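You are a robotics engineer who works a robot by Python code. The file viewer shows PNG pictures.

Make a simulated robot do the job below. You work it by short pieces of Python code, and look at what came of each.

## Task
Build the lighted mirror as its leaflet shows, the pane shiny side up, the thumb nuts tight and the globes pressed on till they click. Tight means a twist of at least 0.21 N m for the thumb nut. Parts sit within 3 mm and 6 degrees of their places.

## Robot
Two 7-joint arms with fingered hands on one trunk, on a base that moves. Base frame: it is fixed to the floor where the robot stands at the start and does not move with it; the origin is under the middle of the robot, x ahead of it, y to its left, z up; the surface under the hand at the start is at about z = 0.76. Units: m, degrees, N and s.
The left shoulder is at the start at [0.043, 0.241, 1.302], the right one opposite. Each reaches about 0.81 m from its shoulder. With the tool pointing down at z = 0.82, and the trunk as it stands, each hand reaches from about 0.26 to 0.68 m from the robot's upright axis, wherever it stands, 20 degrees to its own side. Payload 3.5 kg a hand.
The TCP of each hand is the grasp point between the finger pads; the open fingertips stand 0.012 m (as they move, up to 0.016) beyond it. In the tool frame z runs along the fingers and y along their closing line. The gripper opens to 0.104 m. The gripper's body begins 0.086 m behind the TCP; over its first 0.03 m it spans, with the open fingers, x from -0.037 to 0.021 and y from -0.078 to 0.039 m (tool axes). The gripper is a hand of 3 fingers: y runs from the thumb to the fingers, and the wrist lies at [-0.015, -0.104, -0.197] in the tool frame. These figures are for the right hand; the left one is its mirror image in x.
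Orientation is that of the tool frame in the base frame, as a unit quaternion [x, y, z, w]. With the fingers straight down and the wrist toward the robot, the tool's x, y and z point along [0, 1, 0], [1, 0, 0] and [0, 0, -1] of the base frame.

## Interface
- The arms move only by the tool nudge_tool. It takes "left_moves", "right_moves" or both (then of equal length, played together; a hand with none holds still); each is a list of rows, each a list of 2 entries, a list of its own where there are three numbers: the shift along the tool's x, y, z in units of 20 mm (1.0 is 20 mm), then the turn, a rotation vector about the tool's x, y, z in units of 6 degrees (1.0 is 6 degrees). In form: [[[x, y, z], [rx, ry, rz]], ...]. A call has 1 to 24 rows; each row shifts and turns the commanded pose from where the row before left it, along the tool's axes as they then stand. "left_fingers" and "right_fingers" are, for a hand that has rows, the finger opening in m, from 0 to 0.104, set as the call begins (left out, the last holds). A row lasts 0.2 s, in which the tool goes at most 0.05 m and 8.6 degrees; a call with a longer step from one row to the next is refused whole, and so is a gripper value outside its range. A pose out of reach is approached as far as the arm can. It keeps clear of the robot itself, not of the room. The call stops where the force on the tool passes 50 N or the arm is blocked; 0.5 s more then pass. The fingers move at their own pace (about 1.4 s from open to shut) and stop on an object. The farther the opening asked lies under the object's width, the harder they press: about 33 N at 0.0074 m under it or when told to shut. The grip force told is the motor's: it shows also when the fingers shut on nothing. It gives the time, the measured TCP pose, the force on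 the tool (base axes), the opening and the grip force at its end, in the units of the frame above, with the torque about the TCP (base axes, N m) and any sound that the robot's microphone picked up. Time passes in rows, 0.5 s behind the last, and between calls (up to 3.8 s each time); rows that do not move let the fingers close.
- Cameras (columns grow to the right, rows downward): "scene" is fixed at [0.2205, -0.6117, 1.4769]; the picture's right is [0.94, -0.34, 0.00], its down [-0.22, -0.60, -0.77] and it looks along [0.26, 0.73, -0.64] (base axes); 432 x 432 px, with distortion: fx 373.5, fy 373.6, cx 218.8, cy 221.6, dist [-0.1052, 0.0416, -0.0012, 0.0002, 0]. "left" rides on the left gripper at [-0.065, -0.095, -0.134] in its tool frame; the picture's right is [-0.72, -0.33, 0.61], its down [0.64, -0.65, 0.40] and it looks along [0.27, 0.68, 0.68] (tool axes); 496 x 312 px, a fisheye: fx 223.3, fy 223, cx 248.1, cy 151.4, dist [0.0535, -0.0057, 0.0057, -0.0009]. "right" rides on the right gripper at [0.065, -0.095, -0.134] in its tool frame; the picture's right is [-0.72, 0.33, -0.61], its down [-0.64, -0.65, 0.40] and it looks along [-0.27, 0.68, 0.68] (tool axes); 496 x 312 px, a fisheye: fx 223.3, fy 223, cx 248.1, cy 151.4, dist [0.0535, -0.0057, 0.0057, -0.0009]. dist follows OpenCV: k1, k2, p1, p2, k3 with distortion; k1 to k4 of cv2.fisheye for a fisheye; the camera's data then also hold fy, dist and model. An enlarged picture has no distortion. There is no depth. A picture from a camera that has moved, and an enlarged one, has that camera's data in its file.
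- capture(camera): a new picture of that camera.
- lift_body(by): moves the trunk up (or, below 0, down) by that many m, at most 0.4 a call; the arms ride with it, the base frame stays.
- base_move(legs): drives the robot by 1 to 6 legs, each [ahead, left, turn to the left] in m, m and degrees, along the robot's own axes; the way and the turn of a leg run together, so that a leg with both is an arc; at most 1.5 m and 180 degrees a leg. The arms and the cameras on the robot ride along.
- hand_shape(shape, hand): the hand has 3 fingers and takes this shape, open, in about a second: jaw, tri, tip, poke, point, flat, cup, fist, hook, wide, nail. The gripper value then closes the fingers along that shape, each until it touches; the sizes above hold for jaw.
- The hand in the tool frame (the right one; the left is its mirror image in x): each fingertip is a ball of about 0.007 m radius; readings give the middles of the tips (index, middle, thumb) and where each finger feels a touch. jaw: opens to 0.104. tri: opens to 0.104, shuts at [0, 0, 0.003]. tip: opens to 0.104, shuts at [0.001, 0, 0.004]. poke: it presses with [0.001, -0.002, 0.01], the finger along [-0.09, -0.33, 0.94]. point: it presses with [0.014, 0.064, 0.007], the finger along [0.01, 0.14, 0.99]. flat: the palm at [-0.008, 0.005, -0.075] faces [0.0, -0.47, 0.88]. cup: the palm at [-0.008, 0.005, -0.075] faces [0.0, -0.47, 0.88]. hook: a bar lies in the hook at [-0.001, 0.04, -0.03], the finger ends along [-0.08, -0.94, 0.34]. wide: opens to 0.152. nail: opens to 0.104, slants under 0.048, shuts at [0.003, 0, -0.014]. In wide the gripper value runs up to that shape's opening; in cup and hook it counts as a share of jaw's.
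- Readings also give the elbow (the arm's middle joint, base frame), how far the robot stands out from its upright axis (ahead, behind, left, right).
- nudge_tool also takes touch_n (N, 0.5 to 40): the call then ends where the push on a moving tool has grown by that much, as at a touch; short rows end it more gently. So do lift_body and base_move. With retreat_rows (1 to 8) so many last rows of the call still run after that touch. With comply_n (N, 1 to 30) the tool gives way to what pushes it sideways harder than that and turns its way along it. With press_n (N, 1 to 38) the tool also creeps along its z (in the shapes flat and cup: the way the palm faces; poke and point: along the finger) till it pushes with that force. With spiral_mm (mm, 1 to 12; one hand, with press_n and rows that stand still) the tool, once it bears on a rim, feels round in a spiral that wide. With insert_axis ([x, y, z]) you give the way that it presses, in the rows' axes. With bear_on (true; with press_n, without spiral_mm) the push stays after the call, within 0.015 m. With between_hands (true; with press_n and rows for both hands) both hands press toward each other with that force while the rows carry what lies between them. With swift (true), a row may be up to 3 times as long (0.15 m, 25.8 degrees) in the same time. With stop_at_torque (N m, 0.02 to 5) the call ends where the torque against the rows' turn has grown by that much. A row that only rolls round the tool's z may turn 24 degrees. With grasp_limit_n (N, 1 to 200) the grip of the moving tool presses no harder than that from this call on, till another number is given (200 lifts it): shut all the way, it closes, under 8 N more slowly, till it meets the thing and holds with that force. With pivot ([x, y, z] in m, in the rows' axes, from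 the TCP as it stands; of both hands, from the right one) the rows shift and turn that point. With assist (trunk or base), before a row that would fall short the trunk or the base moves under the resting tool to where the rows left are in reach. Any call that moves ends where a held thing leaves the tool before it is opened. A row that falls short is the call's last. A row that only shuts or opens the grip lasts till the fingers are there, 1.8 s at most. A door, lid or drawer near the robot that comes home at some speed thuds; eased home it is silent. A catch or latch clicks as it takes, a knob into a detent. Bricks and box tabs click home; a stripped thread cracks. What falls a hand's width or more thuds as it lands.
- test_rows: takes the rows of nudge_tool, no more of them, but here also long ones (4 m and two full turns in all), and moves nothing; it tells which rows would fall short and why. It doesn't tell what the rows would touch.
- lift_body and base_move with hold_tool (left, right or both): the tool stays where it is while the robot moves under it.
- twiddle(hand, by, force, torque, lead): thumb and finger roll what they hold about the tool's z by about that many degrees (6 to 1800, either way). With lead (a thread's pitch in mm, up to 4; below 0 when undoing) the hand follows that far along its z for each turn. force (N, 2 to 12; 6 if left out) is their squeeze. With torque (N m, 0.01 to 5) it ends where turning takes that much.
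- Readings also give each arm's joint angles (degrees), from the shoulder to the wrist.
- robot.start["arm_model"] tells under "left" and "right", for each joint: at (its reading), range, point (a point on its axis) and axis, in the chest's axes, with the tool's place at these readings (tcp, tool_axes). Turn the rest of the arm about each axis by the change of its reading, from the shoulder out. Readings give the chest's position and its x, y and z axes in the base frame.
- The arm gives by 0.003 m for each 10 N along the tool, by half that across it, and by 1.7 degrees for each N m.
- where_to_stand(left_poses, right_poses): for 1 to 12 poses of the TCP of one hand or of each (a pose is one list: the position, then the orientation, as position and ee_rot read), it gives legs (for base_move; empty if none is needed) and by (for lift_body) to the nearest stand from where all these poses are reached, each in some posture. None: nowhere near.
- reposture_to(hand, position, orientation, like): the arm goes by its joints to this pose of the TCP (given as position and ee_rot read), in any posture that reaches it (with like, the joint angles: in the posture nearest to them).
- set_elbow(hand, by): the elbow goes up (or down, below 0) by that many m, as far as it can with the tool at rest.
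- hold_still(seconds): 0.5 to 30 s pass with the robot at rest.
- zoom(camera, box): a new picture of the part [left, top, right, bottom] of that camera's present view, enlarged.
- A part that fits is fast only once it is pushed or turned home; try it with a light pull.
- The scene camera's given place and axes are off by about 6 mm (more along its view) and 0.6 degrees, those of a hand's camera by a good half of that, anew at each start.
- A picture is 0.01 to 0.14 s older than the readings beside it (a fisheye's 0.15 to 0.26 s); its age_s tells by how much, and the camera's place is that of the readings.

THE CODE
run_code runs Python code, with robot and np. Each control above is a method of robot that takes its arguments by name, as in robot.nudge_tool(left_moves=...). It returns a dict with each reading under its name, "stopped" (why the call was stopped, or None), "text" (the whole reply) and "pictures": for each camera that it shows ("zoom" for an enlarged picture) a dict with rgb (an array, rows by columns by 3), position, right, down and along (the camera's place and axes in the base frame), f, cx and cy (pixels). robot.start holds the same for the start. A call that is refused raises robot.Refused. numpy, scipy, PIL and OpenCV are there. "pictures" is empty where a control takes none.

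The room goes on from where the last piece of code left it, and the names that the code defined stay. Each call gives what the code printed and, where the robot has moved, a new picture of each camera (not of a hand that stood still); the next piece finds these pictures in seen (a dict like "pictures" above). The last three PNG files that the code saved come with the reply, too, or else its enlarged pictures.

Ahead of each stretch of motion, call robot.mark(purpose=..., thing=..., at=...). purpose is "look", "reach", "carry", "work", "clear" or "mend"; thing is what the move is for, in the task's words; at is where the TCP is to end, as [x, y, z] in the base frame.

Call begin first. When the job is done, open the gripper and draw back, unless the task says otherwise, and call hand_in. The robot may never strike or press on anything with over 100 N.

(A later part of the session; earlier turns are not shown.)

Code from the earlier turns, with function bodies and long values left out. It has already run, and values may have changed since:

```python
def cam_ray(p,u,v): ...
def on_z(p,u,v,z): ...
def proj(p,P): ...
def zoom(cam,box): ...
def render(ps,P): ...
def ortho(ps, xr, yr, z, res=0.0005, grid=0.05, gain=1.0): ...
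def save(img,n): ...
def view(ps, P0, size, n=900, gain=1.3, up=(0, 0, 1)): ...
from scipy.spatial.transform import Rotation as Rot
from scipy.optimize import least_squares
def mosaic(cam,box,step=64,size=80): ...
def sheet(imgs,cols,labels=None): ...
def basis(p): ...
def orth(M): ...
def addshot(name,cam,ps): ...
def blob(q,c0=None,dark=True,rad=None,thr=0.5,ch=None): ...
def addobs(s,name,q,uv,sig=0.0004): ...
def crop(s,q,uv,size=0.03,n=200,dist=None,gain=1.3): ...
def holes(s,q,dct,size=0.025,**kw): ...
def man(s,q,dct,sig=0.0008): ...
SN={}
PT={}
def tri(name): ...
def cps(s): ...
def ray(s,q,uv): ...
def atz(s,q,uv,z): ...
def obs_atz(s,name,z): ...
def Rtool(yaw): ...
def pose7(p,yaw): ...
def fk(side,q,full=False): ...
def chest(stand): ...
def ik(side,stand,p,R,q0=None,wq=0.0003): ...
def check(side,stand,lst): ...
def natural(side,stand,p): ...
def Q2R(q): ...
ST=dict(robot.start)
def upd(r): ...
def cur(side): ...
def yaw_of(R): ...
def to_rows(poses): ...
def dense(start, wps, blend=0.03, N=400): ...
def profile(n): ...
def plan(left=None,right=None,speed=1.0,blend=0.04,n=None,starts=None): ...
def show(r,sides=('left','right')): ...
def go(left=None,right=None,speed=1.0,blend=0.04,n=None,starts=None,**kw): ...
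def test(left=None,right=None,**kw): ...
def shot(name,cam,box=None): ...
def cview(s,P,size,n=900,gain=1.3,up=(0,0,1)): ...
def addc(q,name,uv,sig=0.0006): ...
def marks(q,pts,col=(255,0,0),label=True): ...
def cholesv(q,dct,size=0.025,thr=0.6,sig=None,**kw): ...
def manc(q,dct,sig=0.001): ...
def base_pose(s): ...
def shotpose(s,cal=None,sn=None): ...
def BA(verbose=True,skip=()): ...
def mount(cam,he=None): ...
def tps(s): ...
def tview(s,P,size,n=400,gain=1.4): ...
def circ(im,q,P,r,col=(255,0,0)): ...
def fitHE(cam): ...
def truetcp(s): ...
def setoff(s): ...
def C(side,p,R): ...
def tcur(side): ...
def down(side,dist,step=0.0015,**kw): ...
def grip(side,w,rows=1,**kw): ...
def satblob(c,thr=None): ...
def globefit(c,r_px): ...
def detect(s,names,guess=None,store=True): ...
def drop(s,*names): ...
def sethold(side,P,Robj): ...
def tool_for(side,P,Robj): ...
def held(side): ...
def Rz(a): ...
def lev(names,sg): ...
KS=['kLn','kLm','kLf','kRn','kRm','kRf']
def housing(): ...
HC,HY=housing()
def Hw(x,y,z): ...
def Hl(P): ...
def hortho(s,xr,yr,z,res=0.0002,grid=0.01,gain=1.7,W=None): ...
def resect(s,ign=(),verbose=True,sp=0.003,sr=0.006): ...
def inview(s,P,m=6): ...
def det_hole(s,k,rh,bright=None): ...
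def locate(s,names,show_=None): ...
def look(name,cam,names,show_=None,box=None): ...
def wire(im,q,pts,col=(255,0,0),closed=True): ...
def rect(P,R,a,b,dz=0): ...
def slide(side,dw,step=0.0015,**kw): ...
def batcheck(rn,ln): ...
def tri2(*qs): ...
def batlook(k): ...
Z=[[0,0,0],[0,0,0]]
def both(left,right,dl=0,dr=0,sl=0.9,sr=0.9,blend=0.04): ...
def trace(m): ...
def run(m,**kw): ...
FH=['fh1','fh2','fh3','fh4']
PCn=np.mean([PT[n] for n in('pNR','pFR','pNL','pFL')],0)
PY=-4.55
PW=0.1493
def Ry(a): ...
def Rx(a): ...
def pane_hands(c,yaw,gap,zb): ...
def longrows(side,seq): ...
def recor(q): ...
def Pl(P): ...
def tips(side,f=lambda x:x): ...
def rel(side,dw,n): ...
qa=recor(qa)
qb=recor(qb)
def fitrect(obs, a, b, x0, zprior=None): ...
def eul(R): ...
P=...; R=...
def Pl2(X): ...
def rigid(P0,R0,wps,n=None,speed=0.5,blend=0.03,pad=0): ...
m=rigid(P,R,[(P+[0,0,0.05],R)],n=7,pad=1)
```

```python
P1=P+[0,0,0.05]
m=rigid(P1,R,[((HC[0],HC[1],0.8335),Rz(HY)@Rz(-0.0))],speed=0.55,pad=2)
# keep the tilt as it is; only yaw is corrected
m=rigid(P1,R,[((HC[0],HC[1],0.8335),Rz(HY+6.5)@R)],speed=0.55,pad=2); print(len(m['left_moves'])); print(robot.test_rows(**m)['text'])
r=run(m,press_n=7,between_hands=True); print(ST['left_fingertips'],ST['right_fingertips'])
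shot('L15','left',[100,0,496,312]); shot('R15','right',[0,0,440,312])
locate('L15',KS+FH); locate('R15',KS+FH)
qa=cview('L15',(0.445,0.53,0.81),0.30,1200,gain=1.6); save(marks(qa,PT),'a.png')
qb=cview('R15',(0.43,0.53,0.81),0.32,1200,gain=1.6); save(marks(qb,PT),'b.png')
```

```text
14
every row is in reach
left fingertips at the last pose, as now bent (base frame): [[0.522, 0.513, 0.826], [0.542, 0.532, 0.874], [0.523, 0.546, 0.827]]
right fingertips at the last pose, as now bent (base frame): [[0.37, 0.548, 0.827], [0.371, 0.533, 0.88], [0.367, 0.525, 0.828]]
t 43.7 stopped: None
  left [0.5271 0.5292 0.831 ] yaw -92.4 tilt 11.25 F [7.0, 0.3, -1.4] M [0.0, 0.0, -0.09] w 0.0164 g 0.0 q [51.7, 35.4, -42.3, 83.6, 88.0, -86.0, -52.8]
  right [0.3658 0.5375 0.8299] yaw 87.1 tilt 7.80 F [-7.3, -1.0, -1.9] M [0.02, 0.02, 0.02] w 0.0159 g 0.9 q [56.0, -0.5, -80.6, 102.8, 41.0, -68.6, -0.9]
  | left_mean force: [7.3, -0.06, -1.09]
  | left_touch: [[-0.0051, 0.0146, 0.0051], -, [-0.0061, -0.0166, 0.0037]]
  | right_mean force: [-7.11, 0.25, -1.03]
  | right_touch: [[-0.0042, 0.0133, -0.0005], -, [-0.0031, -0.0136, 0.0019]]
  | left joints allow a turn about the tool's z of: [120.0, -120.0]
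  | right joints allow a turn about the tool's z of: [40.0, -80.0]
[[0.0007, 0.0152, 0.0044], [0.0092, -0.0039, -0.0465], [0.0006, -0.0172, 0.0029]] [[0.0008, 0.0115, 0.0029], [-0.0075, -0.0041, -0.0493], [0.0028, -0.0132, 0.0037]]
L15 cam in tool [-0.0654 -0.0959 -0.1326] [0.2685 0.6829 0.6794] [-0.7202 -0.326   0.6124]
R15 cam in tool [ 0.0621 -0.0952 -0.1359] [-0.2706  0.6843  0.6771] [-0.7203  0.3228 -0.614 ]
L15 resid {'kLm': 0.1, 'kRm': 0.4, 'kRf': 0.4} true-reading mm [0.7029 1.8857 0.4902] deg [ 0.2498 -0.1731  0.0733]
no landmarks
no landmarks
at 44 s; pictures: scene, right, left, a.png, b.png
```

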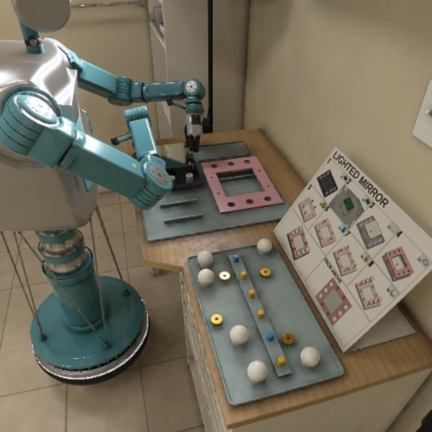

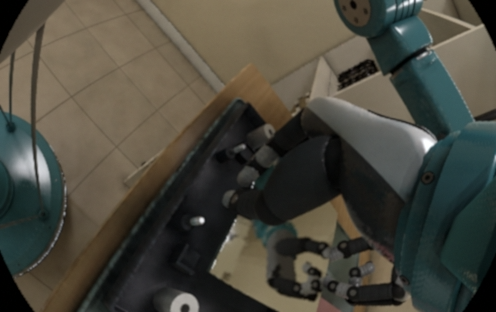

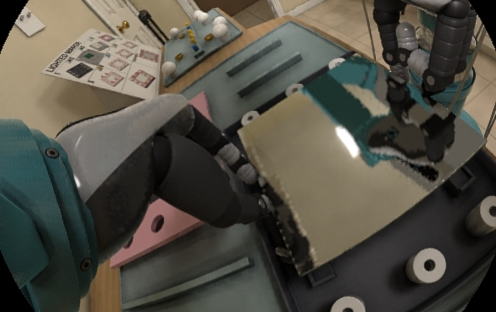

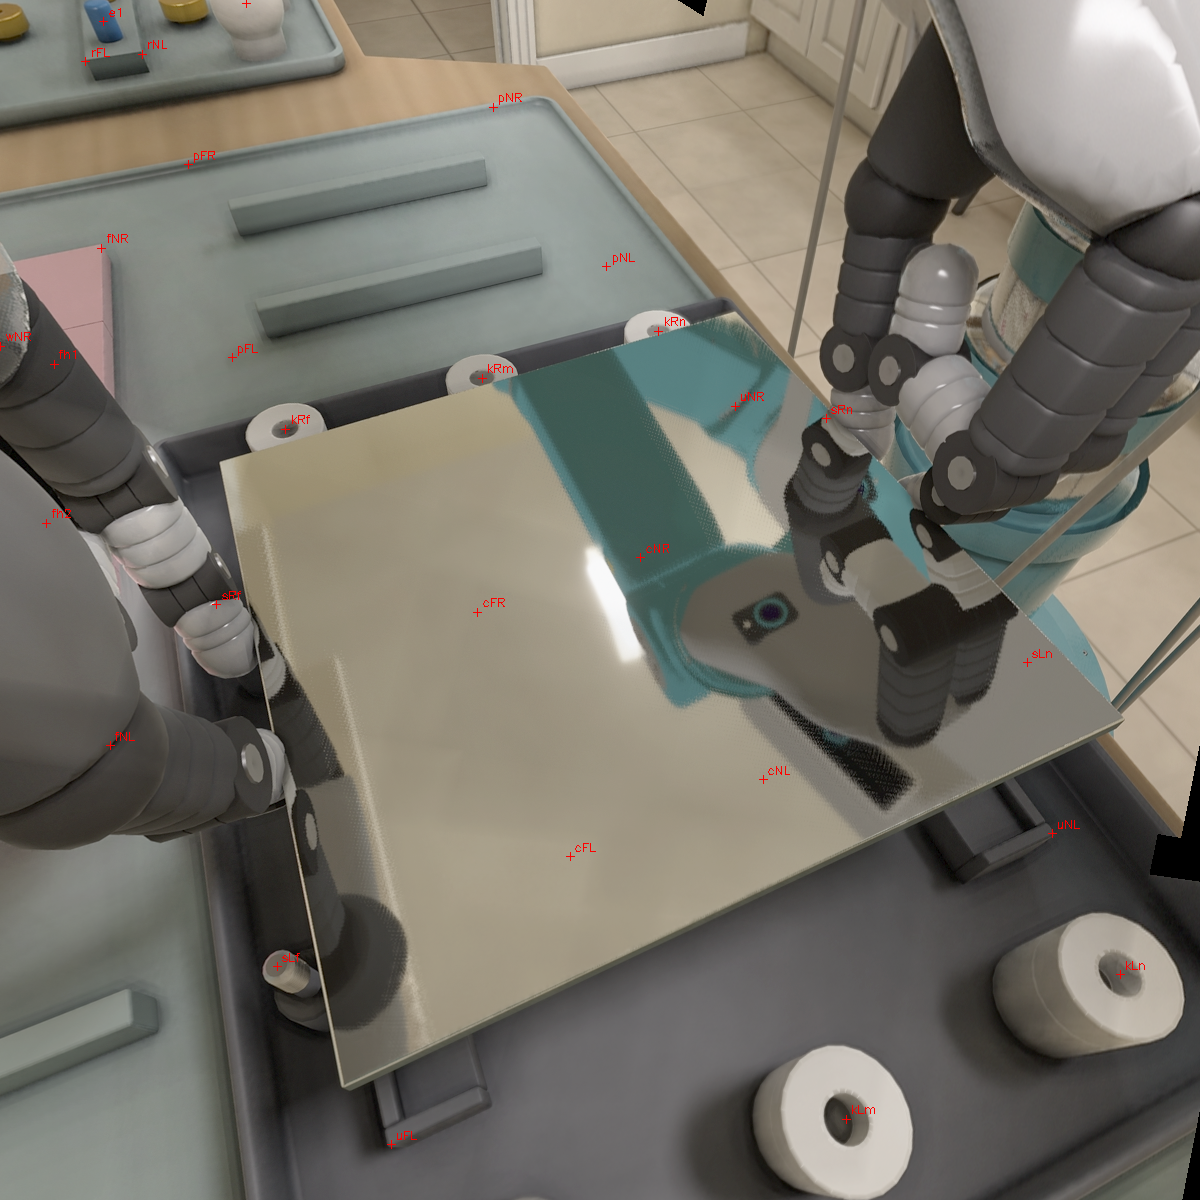

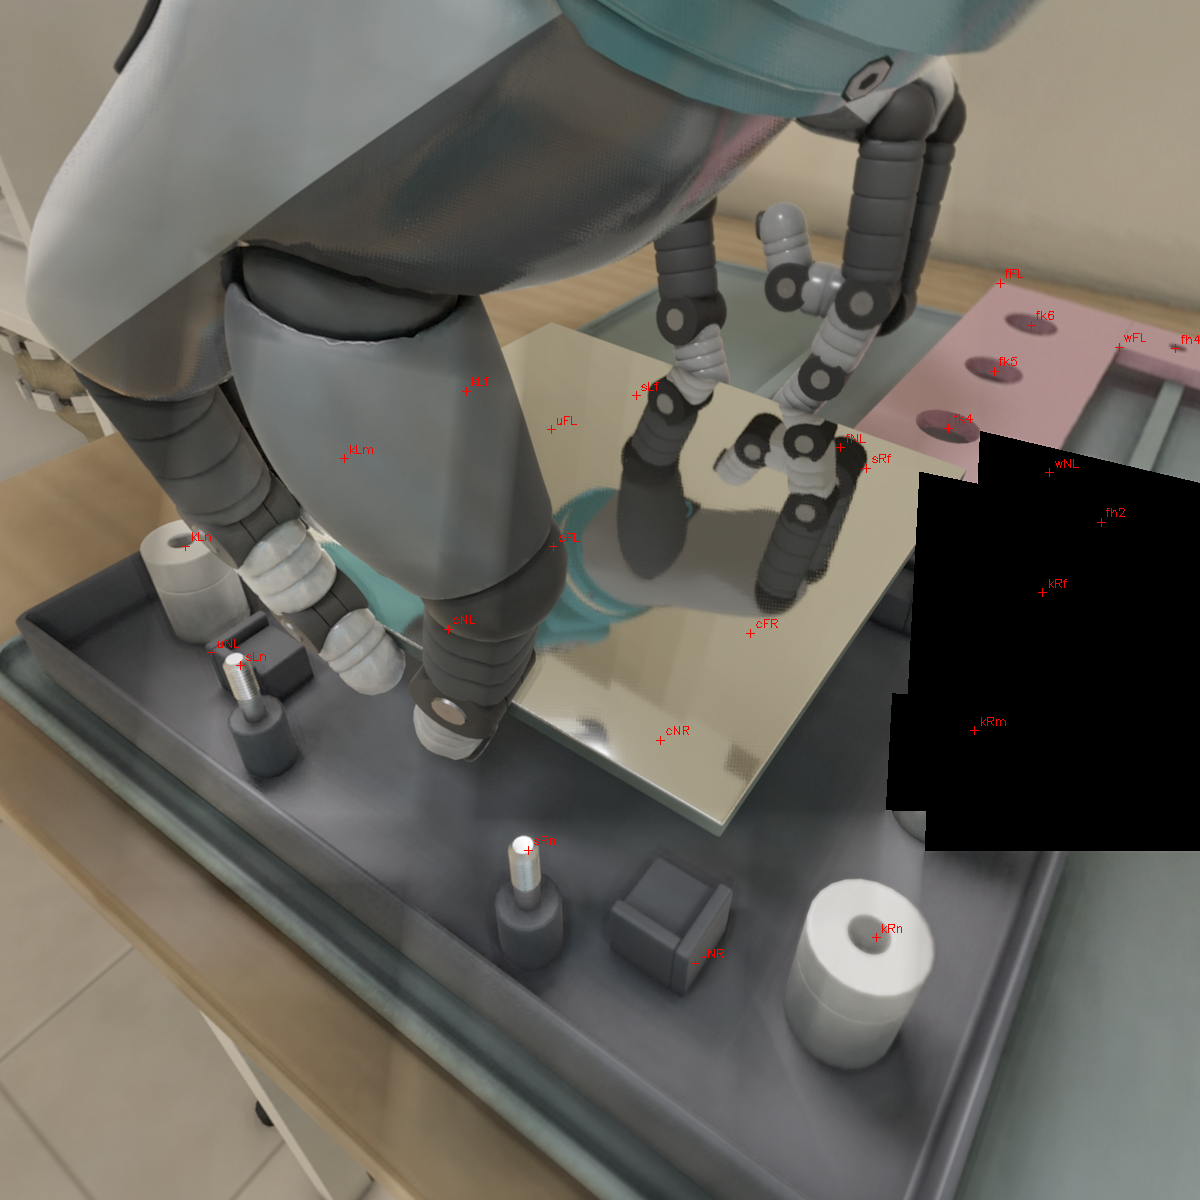

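```python
manc(qa,{'kLn':(1121,973),'kLm':(847,1119),'sLf':(277,965),'kRn':(658,331),'uNL':(1053,832),'uFL':(390,1143)},0.001); resect('L15')
manc(qb,{'kRn':(869,934),'sRn':(523,845),'sLn':(234,660),'uNR':(676,957),'kLn':(180,541),'fk5':(994,369),'fk6':(1031,324),'fk4':(948,426),'fh4':(1177,347)},0.001); resect('R15')
qa=recor(qa); qb=recor(qb)
P,R=fitrect([(qa,(1,-1),(220,461)),(qa,(-1,-1),(735,312)),(qa,(-1,1),(1122,718)),(qa,(1,1),(343,1084)),(qb,(-1,-1),(722,825)),(qb,(1,1),(552,323)),(qb,(1,-1),(966,471))],PW,PW,[*HC,0,0,HY]); print(Hl(P),eul(Rz(-HY)@R))
P_,R_=fitrect([(qa,(1,-1),(220,461)),(qa,(-1,-1),(735,312)),(qa,(-1,1),(1122,718)),(qa,(1,1),(343,1084))],PW,PW,[*HC,0,0,HY]); print(Hl(P_),eul(Rz(-HY)@R_))
print(tips('left',Hl),tips('right',Hl))
```

```text
L15 resid {'kRm': 0.4, 'kRf': 0.3, 'kLn': 0.1, 'kLm': 0.9, 'sLf': 0.6, 'kRn': 0.4, 'uNL': 0.3, 'uFL': 0.8} true-reading mm [0.7638 2.0187 0.2802] deg [ 0.0946 -0.1623  0.0603]
R15 resid {'kRn': 0.5, 'sRn': 2.6, 'sLn': 0.3, 'uNR': 10.3, 'kLn': 0.8, 'fk5': 0.3, 'fk6': 0.6, 'fk4': 0.5, 'fh4': 0.4} true-reading mm [ 2.16   -1.3705  0.3436] deg [-0.0192  0.0436 -0.0467]
fit resid mm [0.25 0.2  0.1  0.33 0.33 0.23 0.32]
[ 0.0012 -0.0033  0.8315] [3.4406 0.9556 0.8961]
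fit resid mm [0.06 0.09 0.07 0.01]
[ 0.001  -0.0032  0.8315] [3.2926 0.7073 0.9698]
[[ 0.0821 -0.0176  0.8269]
 [ 0.0994  0.0023  0.8751]
 [ 0.081   0.0148  0.8283]] [[-0.0789  0.0013  0.8273]
 [-0.0773 -0.0145  0.8801]
 [-0.0801 -0.0234  0.8261]]
at 44 s; pictures: none, as the robot has not moved
```

```python
drop('R15','uNR'); resect('R15',verbose=False)
m=rigid(P,R,[(Hw(0,0,0.820),Rz(HY)),(Hw(0,0,0.7975),Rz(HY))],n=7,blend=0.008,pad=2)
r=run(m,press_n=7,between_hands=True); print(ST['left_fingertips'],ST['right_fingertips'])
def two(k,box_l=[100,0,496,312],box_r=[0,0,440,312]):
    shot('L%d'%k,'left',box_l); shot('R%d'%k,'right',box_r)
    locate('L%d'%k,KS); locate('R%d'%k,KS)
two(16)
def paneviews(k,z):
    global qa,qb
    pc={'P%d%d'%(sx,sy):Hw(sx*PW/2,sy*PW/2,z) for sx in(1,-1) for sy in(1,-1)}
    lm={n:PT[n] for n in PT if n[0] in 'ksu' or n[:2]=='fk'}
    qa=cview('L%d'%k,(0.445,0.54,0.795),0.30,1300,gain=1.6); save(marks(qa,{**lm,**pc},label=False),'a.png')
    qb=cview('R%d'%k,(0.42,0.53,0.795),0.30,1300,gain=1.6); save(marks(qb,{**lm,**pc},label=False),'b.png')
paneviews(16,0.7975)
```

```text
t 45.7 stopped: None
  left [0.5252 0.5316 0.7963] yaw -93.0 tilt 11.00 F [7.0, -0.4, -1.5] M [0.0, -0.02, -0.12] w 0.0171 g 0.1 q [48.0, 34.8, -41.4, 79.6, 88.9, -82.8, -60.5]
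  right [0.3657 0.5418 0.7954] yaw 86.6 tilt 9.29 F [-7.8, 0.4, -1.2] M [0.01, 0.02, 0.0] w 0.0159 g 1.1 q [54.3, -2.8, -83.9, 97.3, 37.6, -67.4, -1.1]
  | left_mean force: [7.5, -0.01, -1.47]
  | left_touch: [[-0.0062, 0.015, 0.0053], -, [-0.0065, -0.0162, 0.0043]]
  | right_mean force: [-7.0, 0.0, -0.67]
  | right_touch: [[-0.0039, 0.0131, 0.0], -, [-0.0032, -0.0143, 0.002]]
  | left joints allow a turn about the tool's z of: [110.0, -130.0]
  | right joints allow a turn about the tool's z of: [50.0, -70.0]
[[0.0008, 0.0158, 0.0038], [0.0092, -0.0039, -0.0465], [0.0002, -0.0164, 0.003]] [[0.0008, 0.0115, 0.0029], [-0.0075, -0.0041, -0.0493], [0.0028, -0.0132, 0.0037]]
L16 cam in tool [-0.0659 -0.096  -0.1345] [0.2669 0.6851 0.6778] [-0.7189 -0.3269  0.6135]
R16 cam in tool [ 0.0637 -0.0959 -0.1357] [-0.2675  0.6833  0.6794] [-0.7195  0.3274 -0.6126]
L16 resid {'kLm': 0.1, 'kRn': 0.2, 'kRm': 0.5, 'kRf': 0.4} true-reading mm [1.4413 2.0686 2.5871] deg [ 0.0666 -0.0952 -0.0342]
no landmarks
no landmarks
at 46 s; pictures: scene, right, left, a.png, b.png
```

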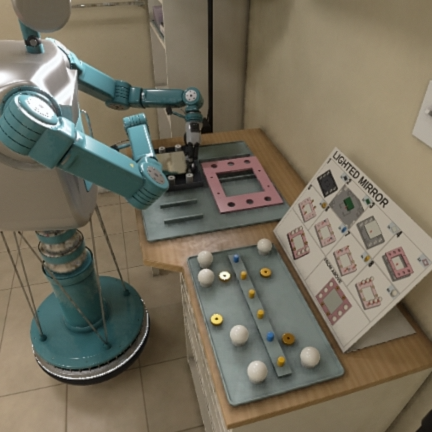

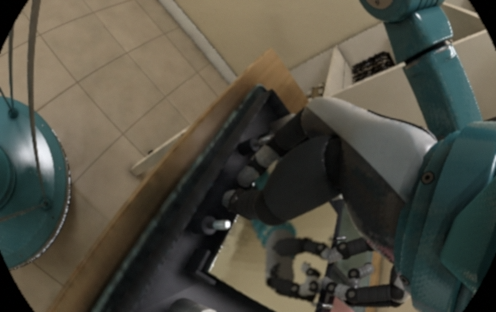

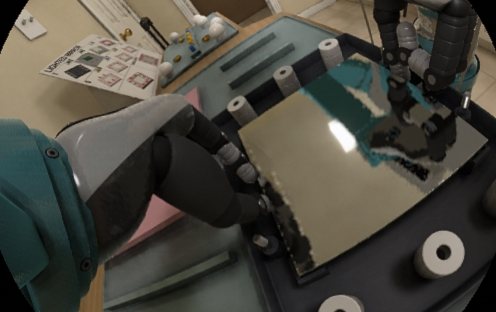

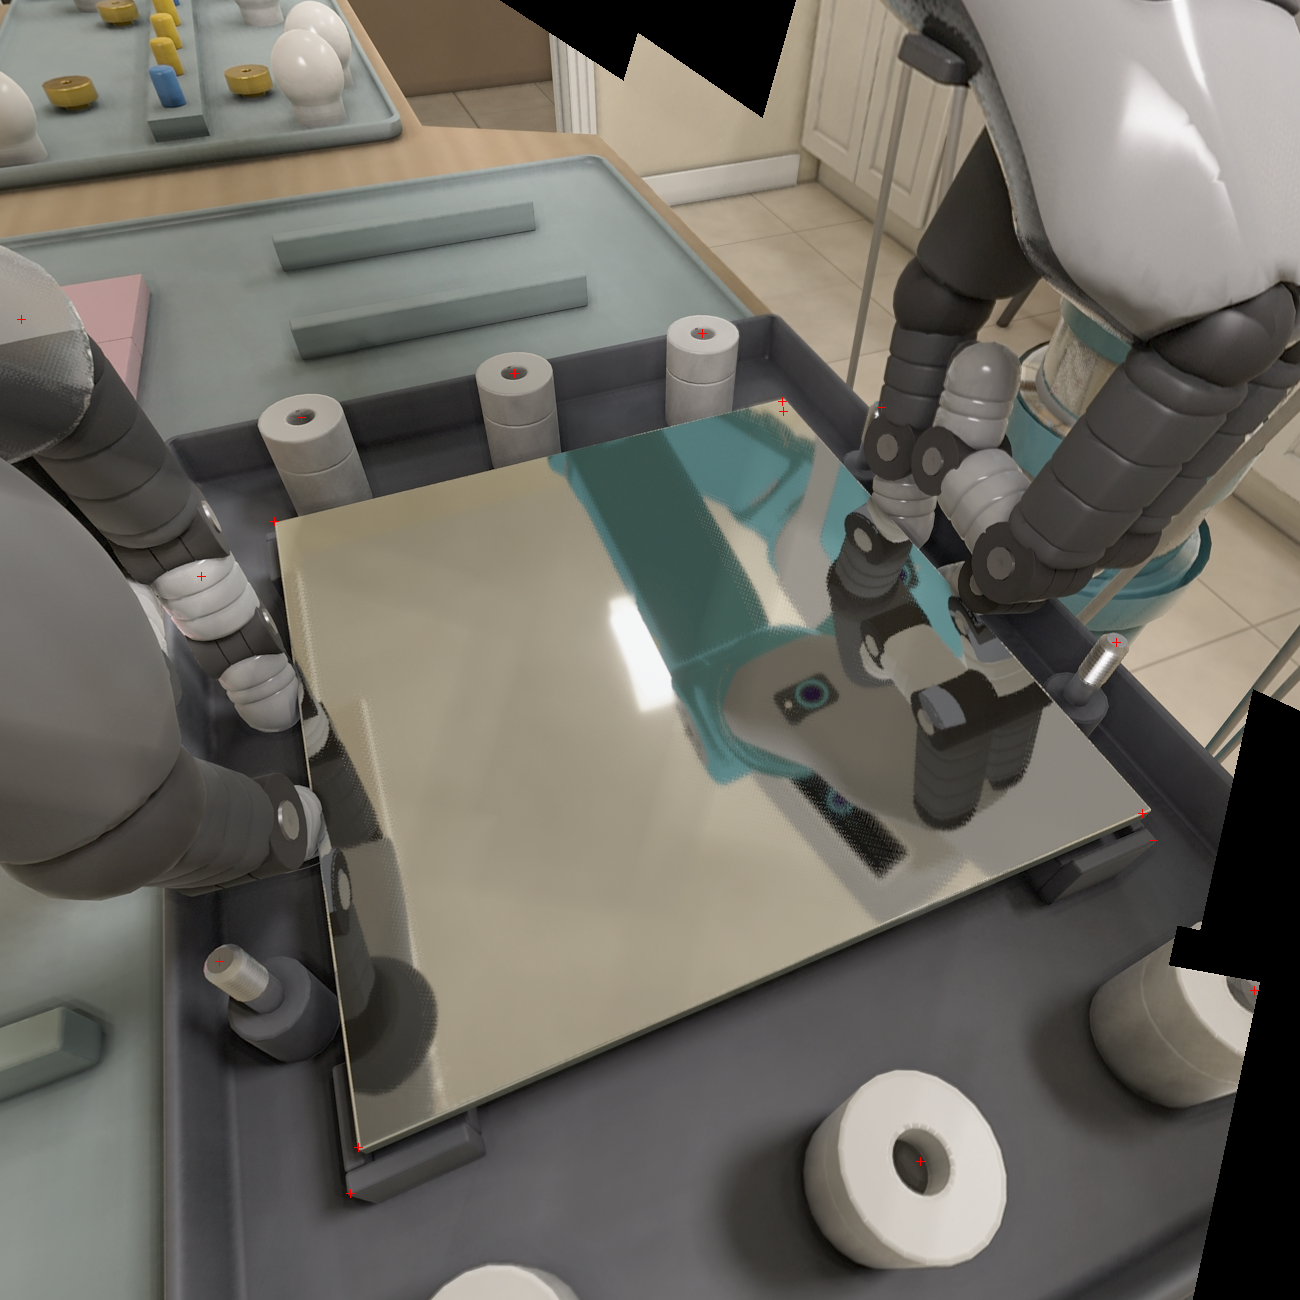

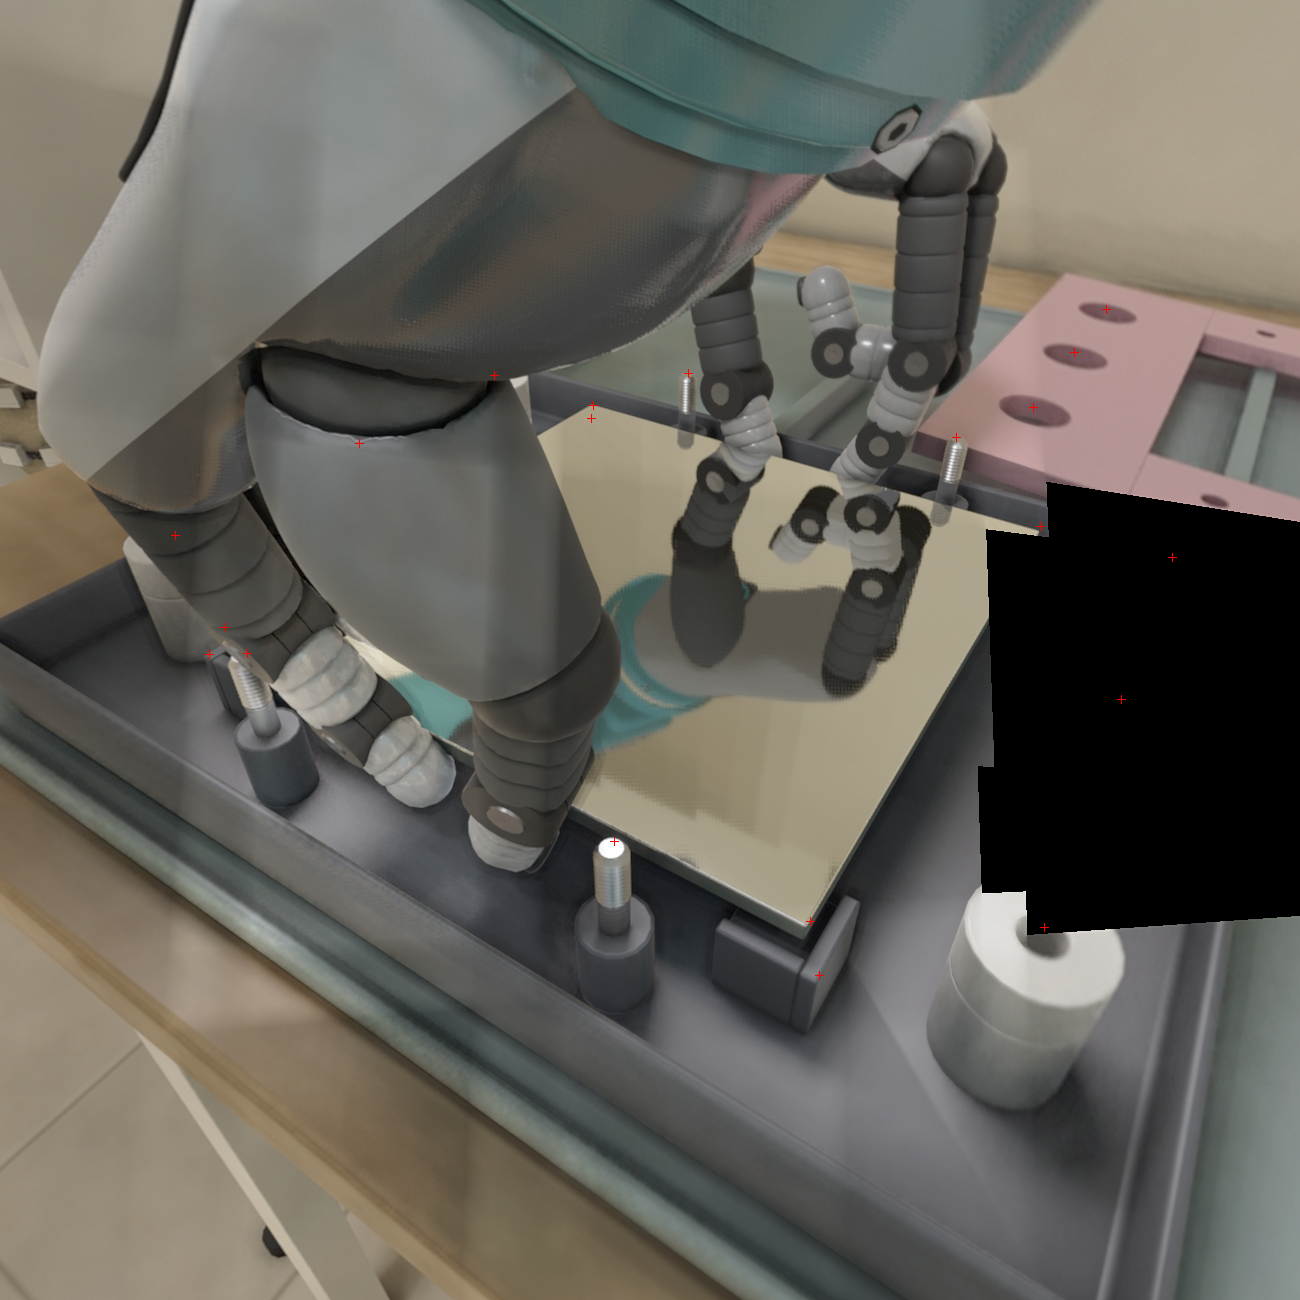

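```python
manc(qa,{'sLf':(219,962),'sLn':(1117,642),'uNL':(1153,841),'uFL':(350,1194)},0.001); resect('L16')
manc(qb,{'sRn':(611,848),'sLf':(687,377),'sRf':(956,442),'fk5':(1075,356),'fk6':(1108,313),'fk4':(1035,411),'fh4':(1266,334),'fh2':(1214,501),'kRn':(1043,935)},0.001); resect('R16')
qa=recor(qa); qb=recor(qb)
P,R=fitrect([(qa,(1,-1),(275,521)),(qa,(-1,-1),(782,399)),(qa,(-1,1),(1150,809)),(qa,(1,1),(360,1149)),(qb,(-1,-1),(806,926)),(qb,(1,1),(592,405))],PW,PW,[*HC,0,0,HY]); print(Hl(P),eul(Rz(-HY)@R))
for c_ in rect(P,R,PW,PW,-0.003): print(Hl(c_))
print(tips('left',Hl),tips('right',Hl))
```

```text
L16 resid {'kLm': 0.6, 'kRn': 0.4, 'kRm': 0.5, 'kRf': 0.6, 'sLf': 0.2, 'sLn': 0.8, 'uNL': 0.7, 'uFL': 0.3} true-reading mm [1.4153 1.9371 2.5558] deg [ 0.0765 -0.1148 -0.0371]
R16 resid {'sRn': 0.4, 'sLf': 1.4, 'sRf': 0.6, 'fk5': 0.1, 'fk6': 0.4, 'fk4': 0.4, 'fh4': 1.5, 'fh2': 0.6, 'kRn': 0.2} true-reading mm [ 0.7044 -0.5804  1.4186] deg [-0.0166 -0.0077  0.0529]
fit resid mm [0.27 0.4  0.04 0.22 0.23 0.19]
[-0.0003  0.0003  0.7986] [0.4884 0.1294 0.1021]
[0.0742 0.0751 0.796 ]
[ 0.0745 -0.0742  0.7948]
[-0.0748 -0.0745  0.7951]
[-0.0751  0.0748  0.7964]
[[ 0.0807 -0.0162  0.7959]
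 [ 0.0974  0.0067  0.8426]
 [ 0.0794  0.016   0.7949]] [[-0.0807  0.0061  0.7932]
 [-0.0802 -0.0068  0.8468]
 [-0.0821 -0.0187  0.7934]]
at 46 s; pictures: none, as the robot has not moved
```

```python
m=rigid(P,R,[(Hw(0.0002,0,0.7895),Rz(HY))],n=6,pad=2)
r=run(m,press_n=6,between_hands=True)
two(17); paneviews(17,0.789)
```

```text
t 47.8 stopped: None
  left [0.5256 0.5303 0.7897] yaw -93.4 tilt 11.29 F [3.9, -1.1, 0.3] M [0.04, 0.01, 0.04] w 0.0151 g 4.7 q [47.6, 34.0, -41.4, 77.7, 89.3, -82.3, -62.7]
  right [0.3652 0.5417 0.7874] yaw 86.6 tilt 9.67 F [-5.2, 1.3, 0.6] M [0.02, 0.02, 0.01] w 0.016 g 0.5 q [53.8, -3.1, -84.5, 95.9, 37.0, -66.7, -1.6]
  | left_mean force: [5.67, -0.68, 0.21]
  | left_touch: [[-0.0052, 0.0076, 0.0015], -, [-0.0041, -0.0025, 0.0009]]
  | right_mean force: [-5.46, 0.47, 0.79]
  | right_touch: [[-0.0025, 0.0141, 0.0009], -, [-0.0032, -0.0146, 0.0014]]
  | left joints allow a turn about the tool's z of: [110.0, -210.0]
  | right joints allow a turn about the tool's z of: [50.0, -70.0]
L17 cam in tool [-0.0641 -0.0946 -0.1326] [0.2677 0.6835 0.6791] [-0.7201 -0.3263  0.6123]
R17 cam in tool [ 0.0624 -0.0944 -0.1363] [-0.2678  0.6816  0.6809] [-0.7207  0.3273 -0.6111]
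L17 resid {'kLm': 0.0, 'kRn': 0.2, 'kRm': 0.4, 'kRf': 0.3} true-reading mm [1.2306 2.2243 0.9118] deg [ 0.1694  0.1023 -0.0169]
no landmarks
no landmarks
at 48 s; pictures: scene, right, left, a.png, b.png
```

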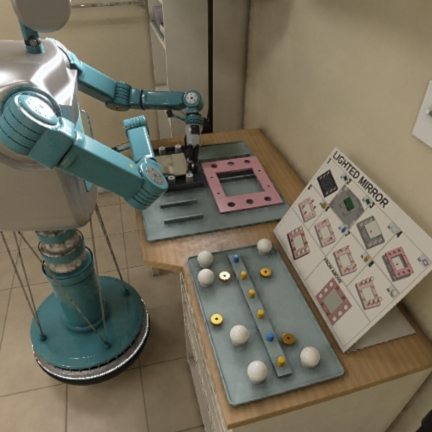

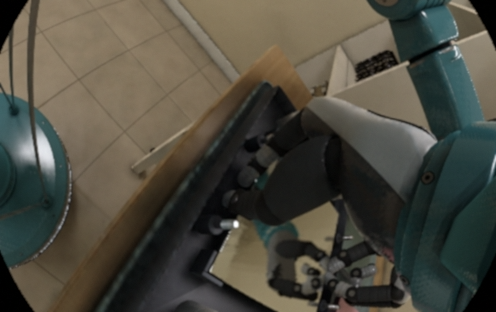

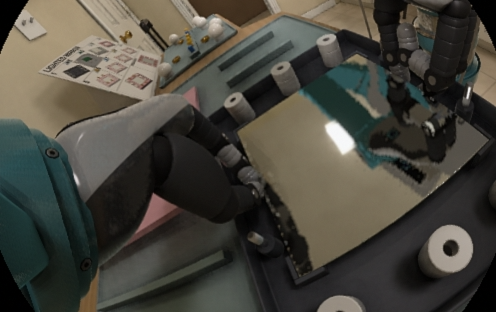

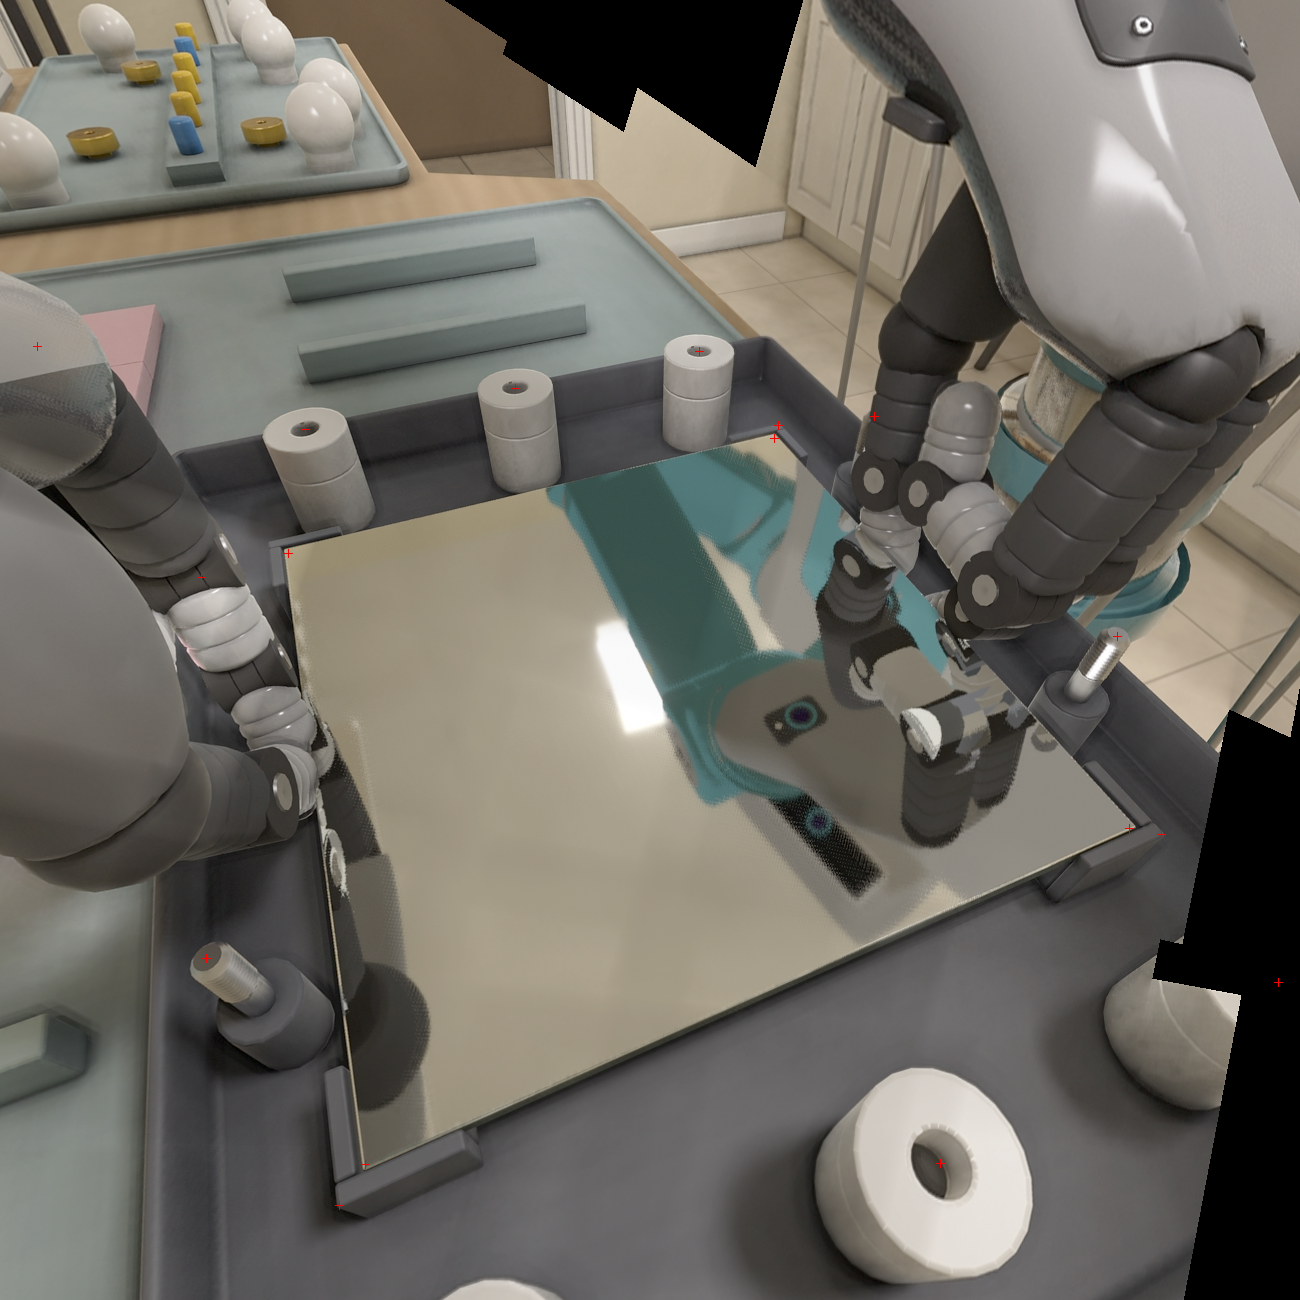

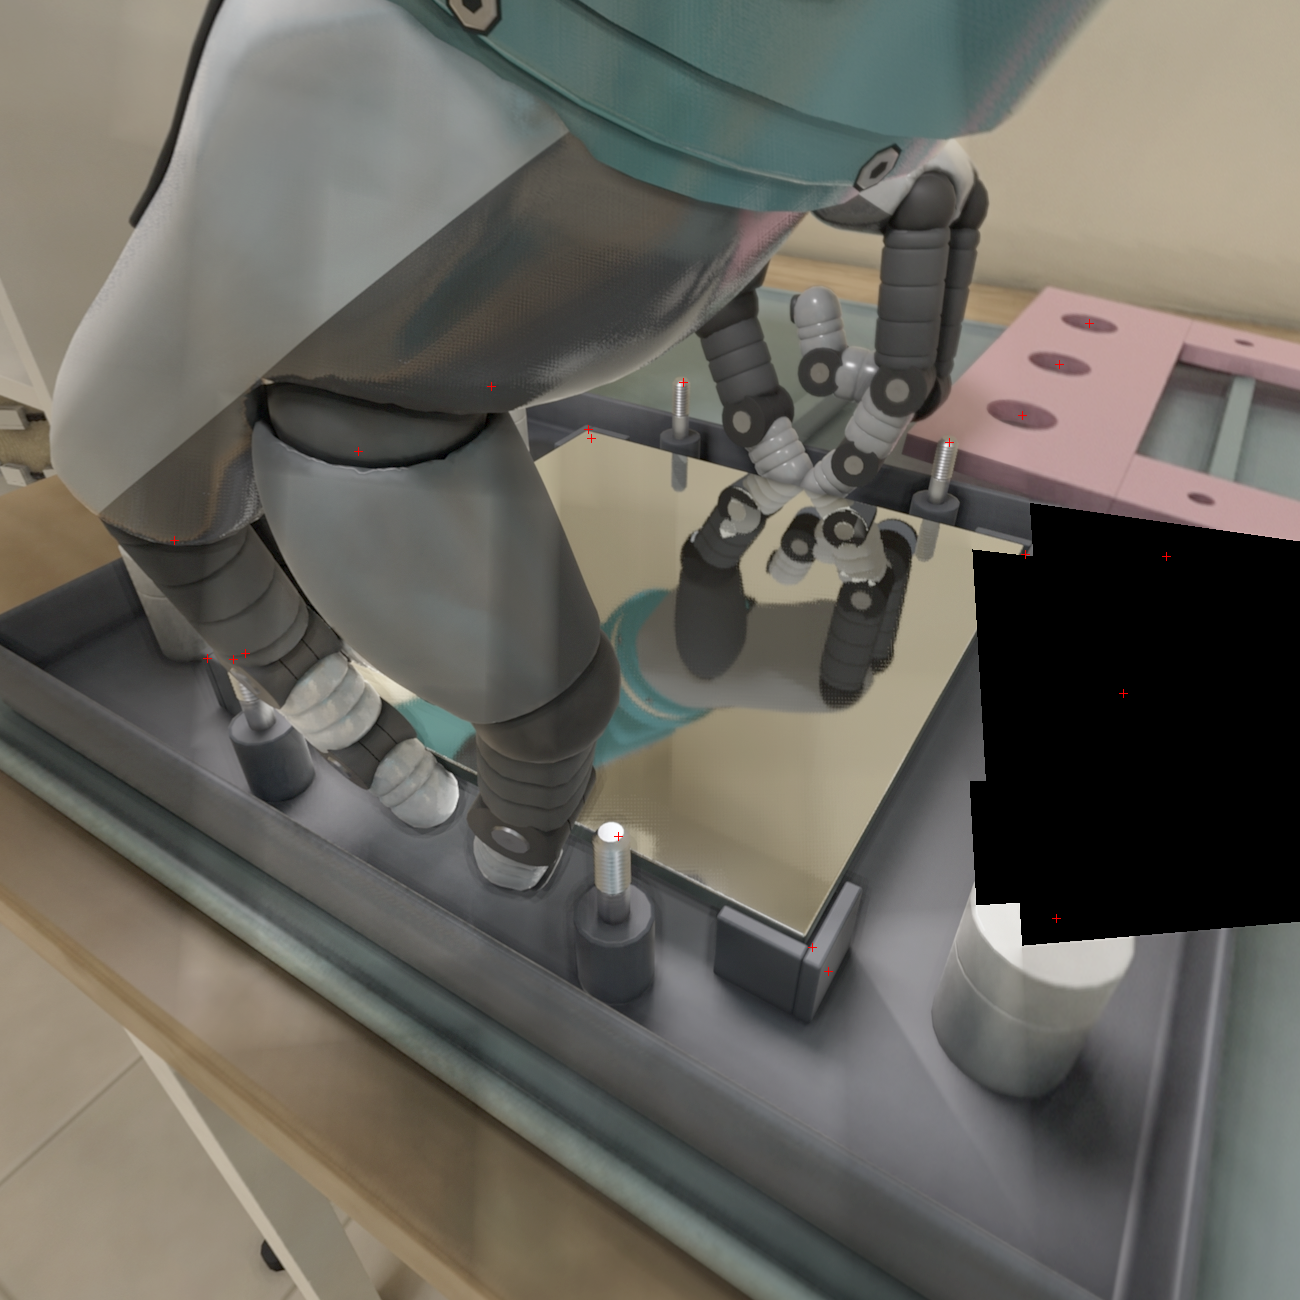

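```python
FL={'fk1':(-0.0619,-0.1069),'fk2':(0,-0.1069),'fk3':(0.0619,-0.1069),'fk4':(-0.0619,0.1069),'fk5':(0,0.1069),'fk6':(0.0619,0.1069),'fh1':(-0.0874,-0.0448),'fh2':(-0.0874,0.0448),'fh3':(0.0874,-0.0448),'fh4':(0.0874,0.0448)}
def kabsch(Lc,W):
    Lc=np.array(Lc);W=np.array(W); a=Lc.mean(0);b=W.mean(0); U,_,Vt=np.linalg.svd((W-b).T@(Lc-a)); D=np.diag([1,1,np.linalg.det(U@Vt)]); R=U@D@Vt; return b-R@a,R
FP,FR=kabsch([[*FL[k],0] for k in FL],[PT[k] for k in FL]); print(FP,eul(FR))
for k in sorted(PT):
    if k[0] in 'fw': print(k,np.round(FR.T@(PT[k]-FP)*1000,1))
CH0p=Rz(5.3)@(np.array(ST['chest position'])-[0.0389,0.3975,0]); CH0R=Rz(5.3)@orth(np.array(ST['chest axes']).T)
def frame_hands(FP,FR,lift=0):
    out={}
    Rl=FR@Rx(-1.0)@Rtool(-90); out['left']=(FP+FR@np.array([0,0.1008,-0.0025])-Rl@np.array([0.0015,0,0.0034])+[0,0,lift],Rl)
    Rr=FR@Rx(-1.5)@Rtool(90); out['right']=(FP+FR@np.array([0,-0.1008,-0.0003])-Rr@np.array([-0.0015,0,0.0034])+[0,0,lift],Rr)
    return out
FG=frame_hands(FP,FR); print(FG['left'][0],FG['right'][0])
for st in [(0.085,0.393,-5.3,0),(0.10,0.392,-5.3,0)]:
    print(st)
    for s in FG:
        q,e_,el=ik(s,st,*FG[s]); print(s,round(e_,4),np.round(q),el)
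    check('right',st,[('g5',(0.545,-0.296,0.80),-25),('g6',(0.43,-0.288,0.80),-35),('g2',(0.43,0.049,0.80),40),('g2+',(0.43,0.049,0.86),40),('n3',(0.46,-0.016,0.78),20),('kLf',(0.517,0.642,0.83),75),('kLn',(0.394,0.652,0.83),85),('kLn+',(0.394,0.652,0.87),85),('kRn',(0.377,0.439,0.83),75),('sRn',(0.357,0.503,0.81),80),('sLn',(0.364,0.592,0.81),85)])
```

```text
[0.6587 0.3645 0.7849] [ 4.7574 -0.0251 -4.5341]
fFL [103.6 133.5   0.4]
fFR [ 105.1 -135.1   -0.6]
fNL [-104.5  134.3    0.2]
fNR [-104.3 -134.4   -1. ]
fh1 [-87.5 -44.9   0. ]
fh2 [-87.6  44.9   0.1]
fh3 [ 87.  -44.9   0.3]
fh4 [87.5 45.4 -0.4]
fk1 [ -61.7 -106.9   -0.1]
fk2 [   0.  -107.1   -0.2]
fk3 [  61.8 -107.     0.2]
fk4 [-62.  106.9   0. ]
fk5 [  0.3 106.9   0. ]
fk6 [ 62.  106.7   0.1]
wFL [68.5 67.5 -0.3]
wFR [ 67.2 -67.6  -0.6]
wNL [-67.6  67.    0.1]
wNR [-67.8 -67.2  -0.2]
[0.6652 0.4648 0.7942] [0.6493 0.2643 0.7796]
(0.085, 0.393, -5.3, 0)
left 0.0 [ 69.  23. -65.  57.  91. -69. -66.] [0.447  0.6926 1.0366]
right 0.0 [ 66.  15. -60.  49.  92. -68. -74.] [0.3921 0.0669 1.0208]
  g5       -25 err 0.0000 [ 34  44  16  56  39 -61 -16] elbow [ 0.24 -0.08  0.99]
  g6       -35 err 0.0000 [ -4  48  31  85  44 -61   7] elbow [ 0.1  -0.09  0.98]
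  g2       40 err 0.0000 [ -6  34  14 123  60 -79 -35] elbow [ 0.09 -0.02  0.93]
  g2+      40 err 0.0000 [ -2  38  18 129  65 -87 -27] elbow [ 0.11 -0.05  0.94]
  n3       20 err 0.0000 [ -6  39  14 114  55 -67 -21] elbow [ 0.09 -0.05  0.94]
  kLf      75 err 0.0099 [ 75 -23 -90  55  67 -46  -2] elbow [0.4  0.27 1.06]
  kLn      85 err 0.0000 [ 65 -23 -89  74  53 -57   6] elbow [0.38 0.27 1.02]
  kLn+     85 err 0.0000 [ 73 -23 -89  77  58 -59  10] elbow [0.39 0.27 1.05]
  kRn      75 err 0.0000 [ 38  13 -66 123  35 -82   2] elbow [0.29 0.09 0.91]
  sRn      80 err 0.0000 [ 34   2 -70 113  30 -81  -4] elbow [0.28 0.15 0.9 ]
  sLn      85 err 0.0000 [ 51 -11 -83  93  40 -68   4] elbow [0.34 0.21 0.96]
(0.1, 0.392, -5.3, 0)
left 0.0 [ 67.  25. -65.  64.  89. -69. -63.] [0.4549 0.7067 1.0314]
right 0.0 [ 64.  19. -60.  57.  91. -67. -69.] [0.3967 0.0497 1.0132]
  g5       -25 err 0.0000 [ 29  45  18  60  40 -62 -15] elbow [ 0.23 -0.08  0.98]
  g6       -35 err 0.0000 [ -7  47  34  88  45 -61   6] elbow [ 0.1  -0.09  0.98]
  g2       40 err 0.0000 [-12  41  13 125  63 -72 -32] elbow [ 0.08 -0.05  0.95]
  g2+      40 err 0.0000 [ -7  41  19 132  67 -83 -26] elbow [ 0.1  -0.06  0.95]
  n3       20 err 0.0000 [-10  38  16 116  55 -67 -22] elbow [ 0.09 -0.04  0.94]
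  kLf      75 err 0.0067 [ 74 -23 -90  57  64 -48   2] elbow [0.41 0.27 1.06]
  kLn      85 err 0.0000 [ 63 -23 -89  76  49 -60   7] elbow [0.38 0.27 1.01]
  kLn+     85 err 0.0006 [ 72 -23 -90  80  56 -59  13] elbow [0.41 0.27 1.05]
  kRn      75 err 0.0000 [ 31  11 -63 126  31 -86  -1] elbow [0.28 0.1  0.9 ]
  sRn      80 err 0.0000 [ 33   2 -72 115  28 -81  -1] elbow [0.29 0.15 0.9 ]
  sLn      85 err 0.0000 [ 47 -11 -82  95  36 -71   3] elbow [0.34 0.22 0.94]
at 48 s; pictures: none, as the robot has not moved
```

```python
robot.mark(purpose='clear',thing='pane',at=[0.595,0.268,0.835])
fw=Rz(-5.3)@np.array([0.052,0,0]); ex=Rz(HY)@np.array([1,0,0.])
pl,Rl=cur('left'); pr,Rr=cur('right')
a=rel('left',ex*0.006,2); b=rel('right',-ex*0.006,2)
pl1=pl+ex*0.006; pr1=pr-ex*0.006
FGh=frame_hands(FP,FR,0.05)
Lw=[(pl1+[0,0,0.055],Rl),C('left',FGh['left'][0]-fw,FGh['left'][1])]
Rw=[(pr1+[0,0,0.06],Rr),C('right',(0.43,0.33,0.85),85.5),C('right',FGh['right'][0]-fw+[0,0,0.005],FGh['right'][1])]
m=plan(left=Lw,right=Rw,speed=0.8,blend=0.02,starts={'left':(pl1,Rl),'right':(pr1,Rr)})
a2=plan(left=Lw,n=9,blend=0.02,starts={'left':(pl1,Rl)})['left_moves']; n=len(m['right_moves'])
m={'left_moves':a+a2+[Z]*(n-9),'right_moves':b+m['right_moves']}
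t=trace(m); print(np.hstack([t['left_moves'],t['right_moves']])); print(robot.test_rows(**m)['text'])
```

```text
[[0.5286 0.5301 0.7897 0.3622 0.5419 0.7874]
 [0.5316 0.5298 0.7897 0.3592 0.5422 0.7874]
 [0.5316 0.5298 0.7989 0.3592 0.5422 0.804 ]
 [0.5316 0.5298 0.8164 0.3595 0.5413 0.8351]
 [0.5334 0.5285 0.8367 0.3692 0.5117 0.8476]
 [0.5472 0.5177 0.8444 0.3807 0.4768 0.8478]
 [0.5635 0.5051 0.8441 0.3922 0.4418 0.848 ]
 [0.5797 0.4925 0.8438 0.4037 0.4069 0.8482]
 [0.5959 0.4799 0.8435 0.4152 0.3719 0.8484]
 [0.6073 0.4711 0.8433 0.4281 0.3376 0.8484]
 [0.6122 0.4673 0.8432 0.4588 0.3188 0.8459]
 [0.6122 0.4673 0.8432 0.4932 0.3063 0.8428]
 [0.6122 0.4673 0.8432 0.5277 0.2938 0.8396]
 [0.6122 0.4673 0.8432 0.5621 0.2813 0.8365]
 [0.6122 0.4673 0.8432 0.5862 0.2725 0.8342]
 [0.6122 0.4673 0.8432 0.5966 0.2687 0.8333]]
every row is in reach
left fingertips at the last pose, as now bent (base frame): [[0.609, 0.459, 0.839], [0.619, 0.467, 0.894], [0.611, 0.472, 0.842]]
right fingertips at the last pose, as now bent (base frame): [[0.598, 0.28, 0.831], [0.605, 0.26, 0.882], [0.593, 0.254, 0.829]]
at 48 s; pictures: scene
```

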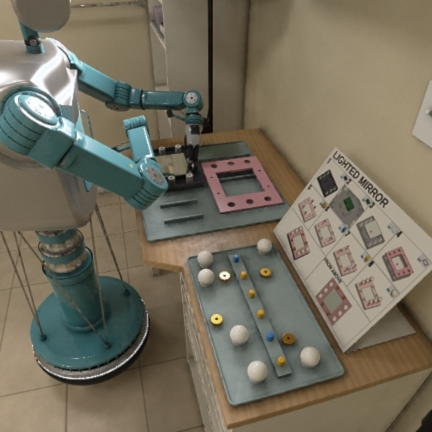

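```python
r=run(m,left_fingers=0.020,right_fingers=0.020)
if r['stopped'] is None:
    robot.mark(purpose='reach',thing='frame',at=[0.649,0.264,0.780])
    r=upd(robot.hand_shape(shape='jaw',hand='left')); r=upd(robot.hand_shape(shape='jaw',hand='right'))
    r=upd(robot.base_move(legs=[[0.052,0,0]])); show(r); print(ST['robot x, y, heading'])
```

```text
t 51.5 stopped: None
  left [0.6112 0.4676 0.8407] yaw -94.5 tilt 3.90 F [0.5, 0.0, 1.0] M [-0.03, 0.04, 0.01] w 0.0188 g 0.1 q [63.5, 21.5, -47.3, 66.9, 77.3, -81.8, -59.8]
  right [0.597  0.269  0.8342] yaw 85.5 tilt 3.56 F [0.0, 0.7, 0.2] M [0.03, -0.02, -0.03] w 0.0219 g 0.1 q [69.9, 21.5, -63.5, 61.4, 95.3, -68.5, -64.1]
  | left joints allow a turn about the tool's z of: [40.0, -180.0]
  | right joints allow a turn about the tool's z of: [190.0, -30.0]
t 55.0 stopped: None
  left [0.663  0.4622 0.8396] yaw -94.4 tilt 3.90 F [-0.6, -0.5, -1.6] M [-0.01, 0.04, -0.01] w 0.1039 g 0.0 q [63.5, 21.5, -47.3, 66.8, 77.3, -81.8, -59.8]
  right [0.6491 0.2648 0.8331] yaw 85.5 tilt 3.45 F [1.0, -0.3, 0.1] M [0.0, -0.03, 0.0] w 0.1017 g 0.1 q [69.9, 21.5, -63.6, 61.5, 95.2, -68.4, -64.0]
[0.093, 0.3911, -5.0]
at 55 s; pictures: scene, right, left
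```

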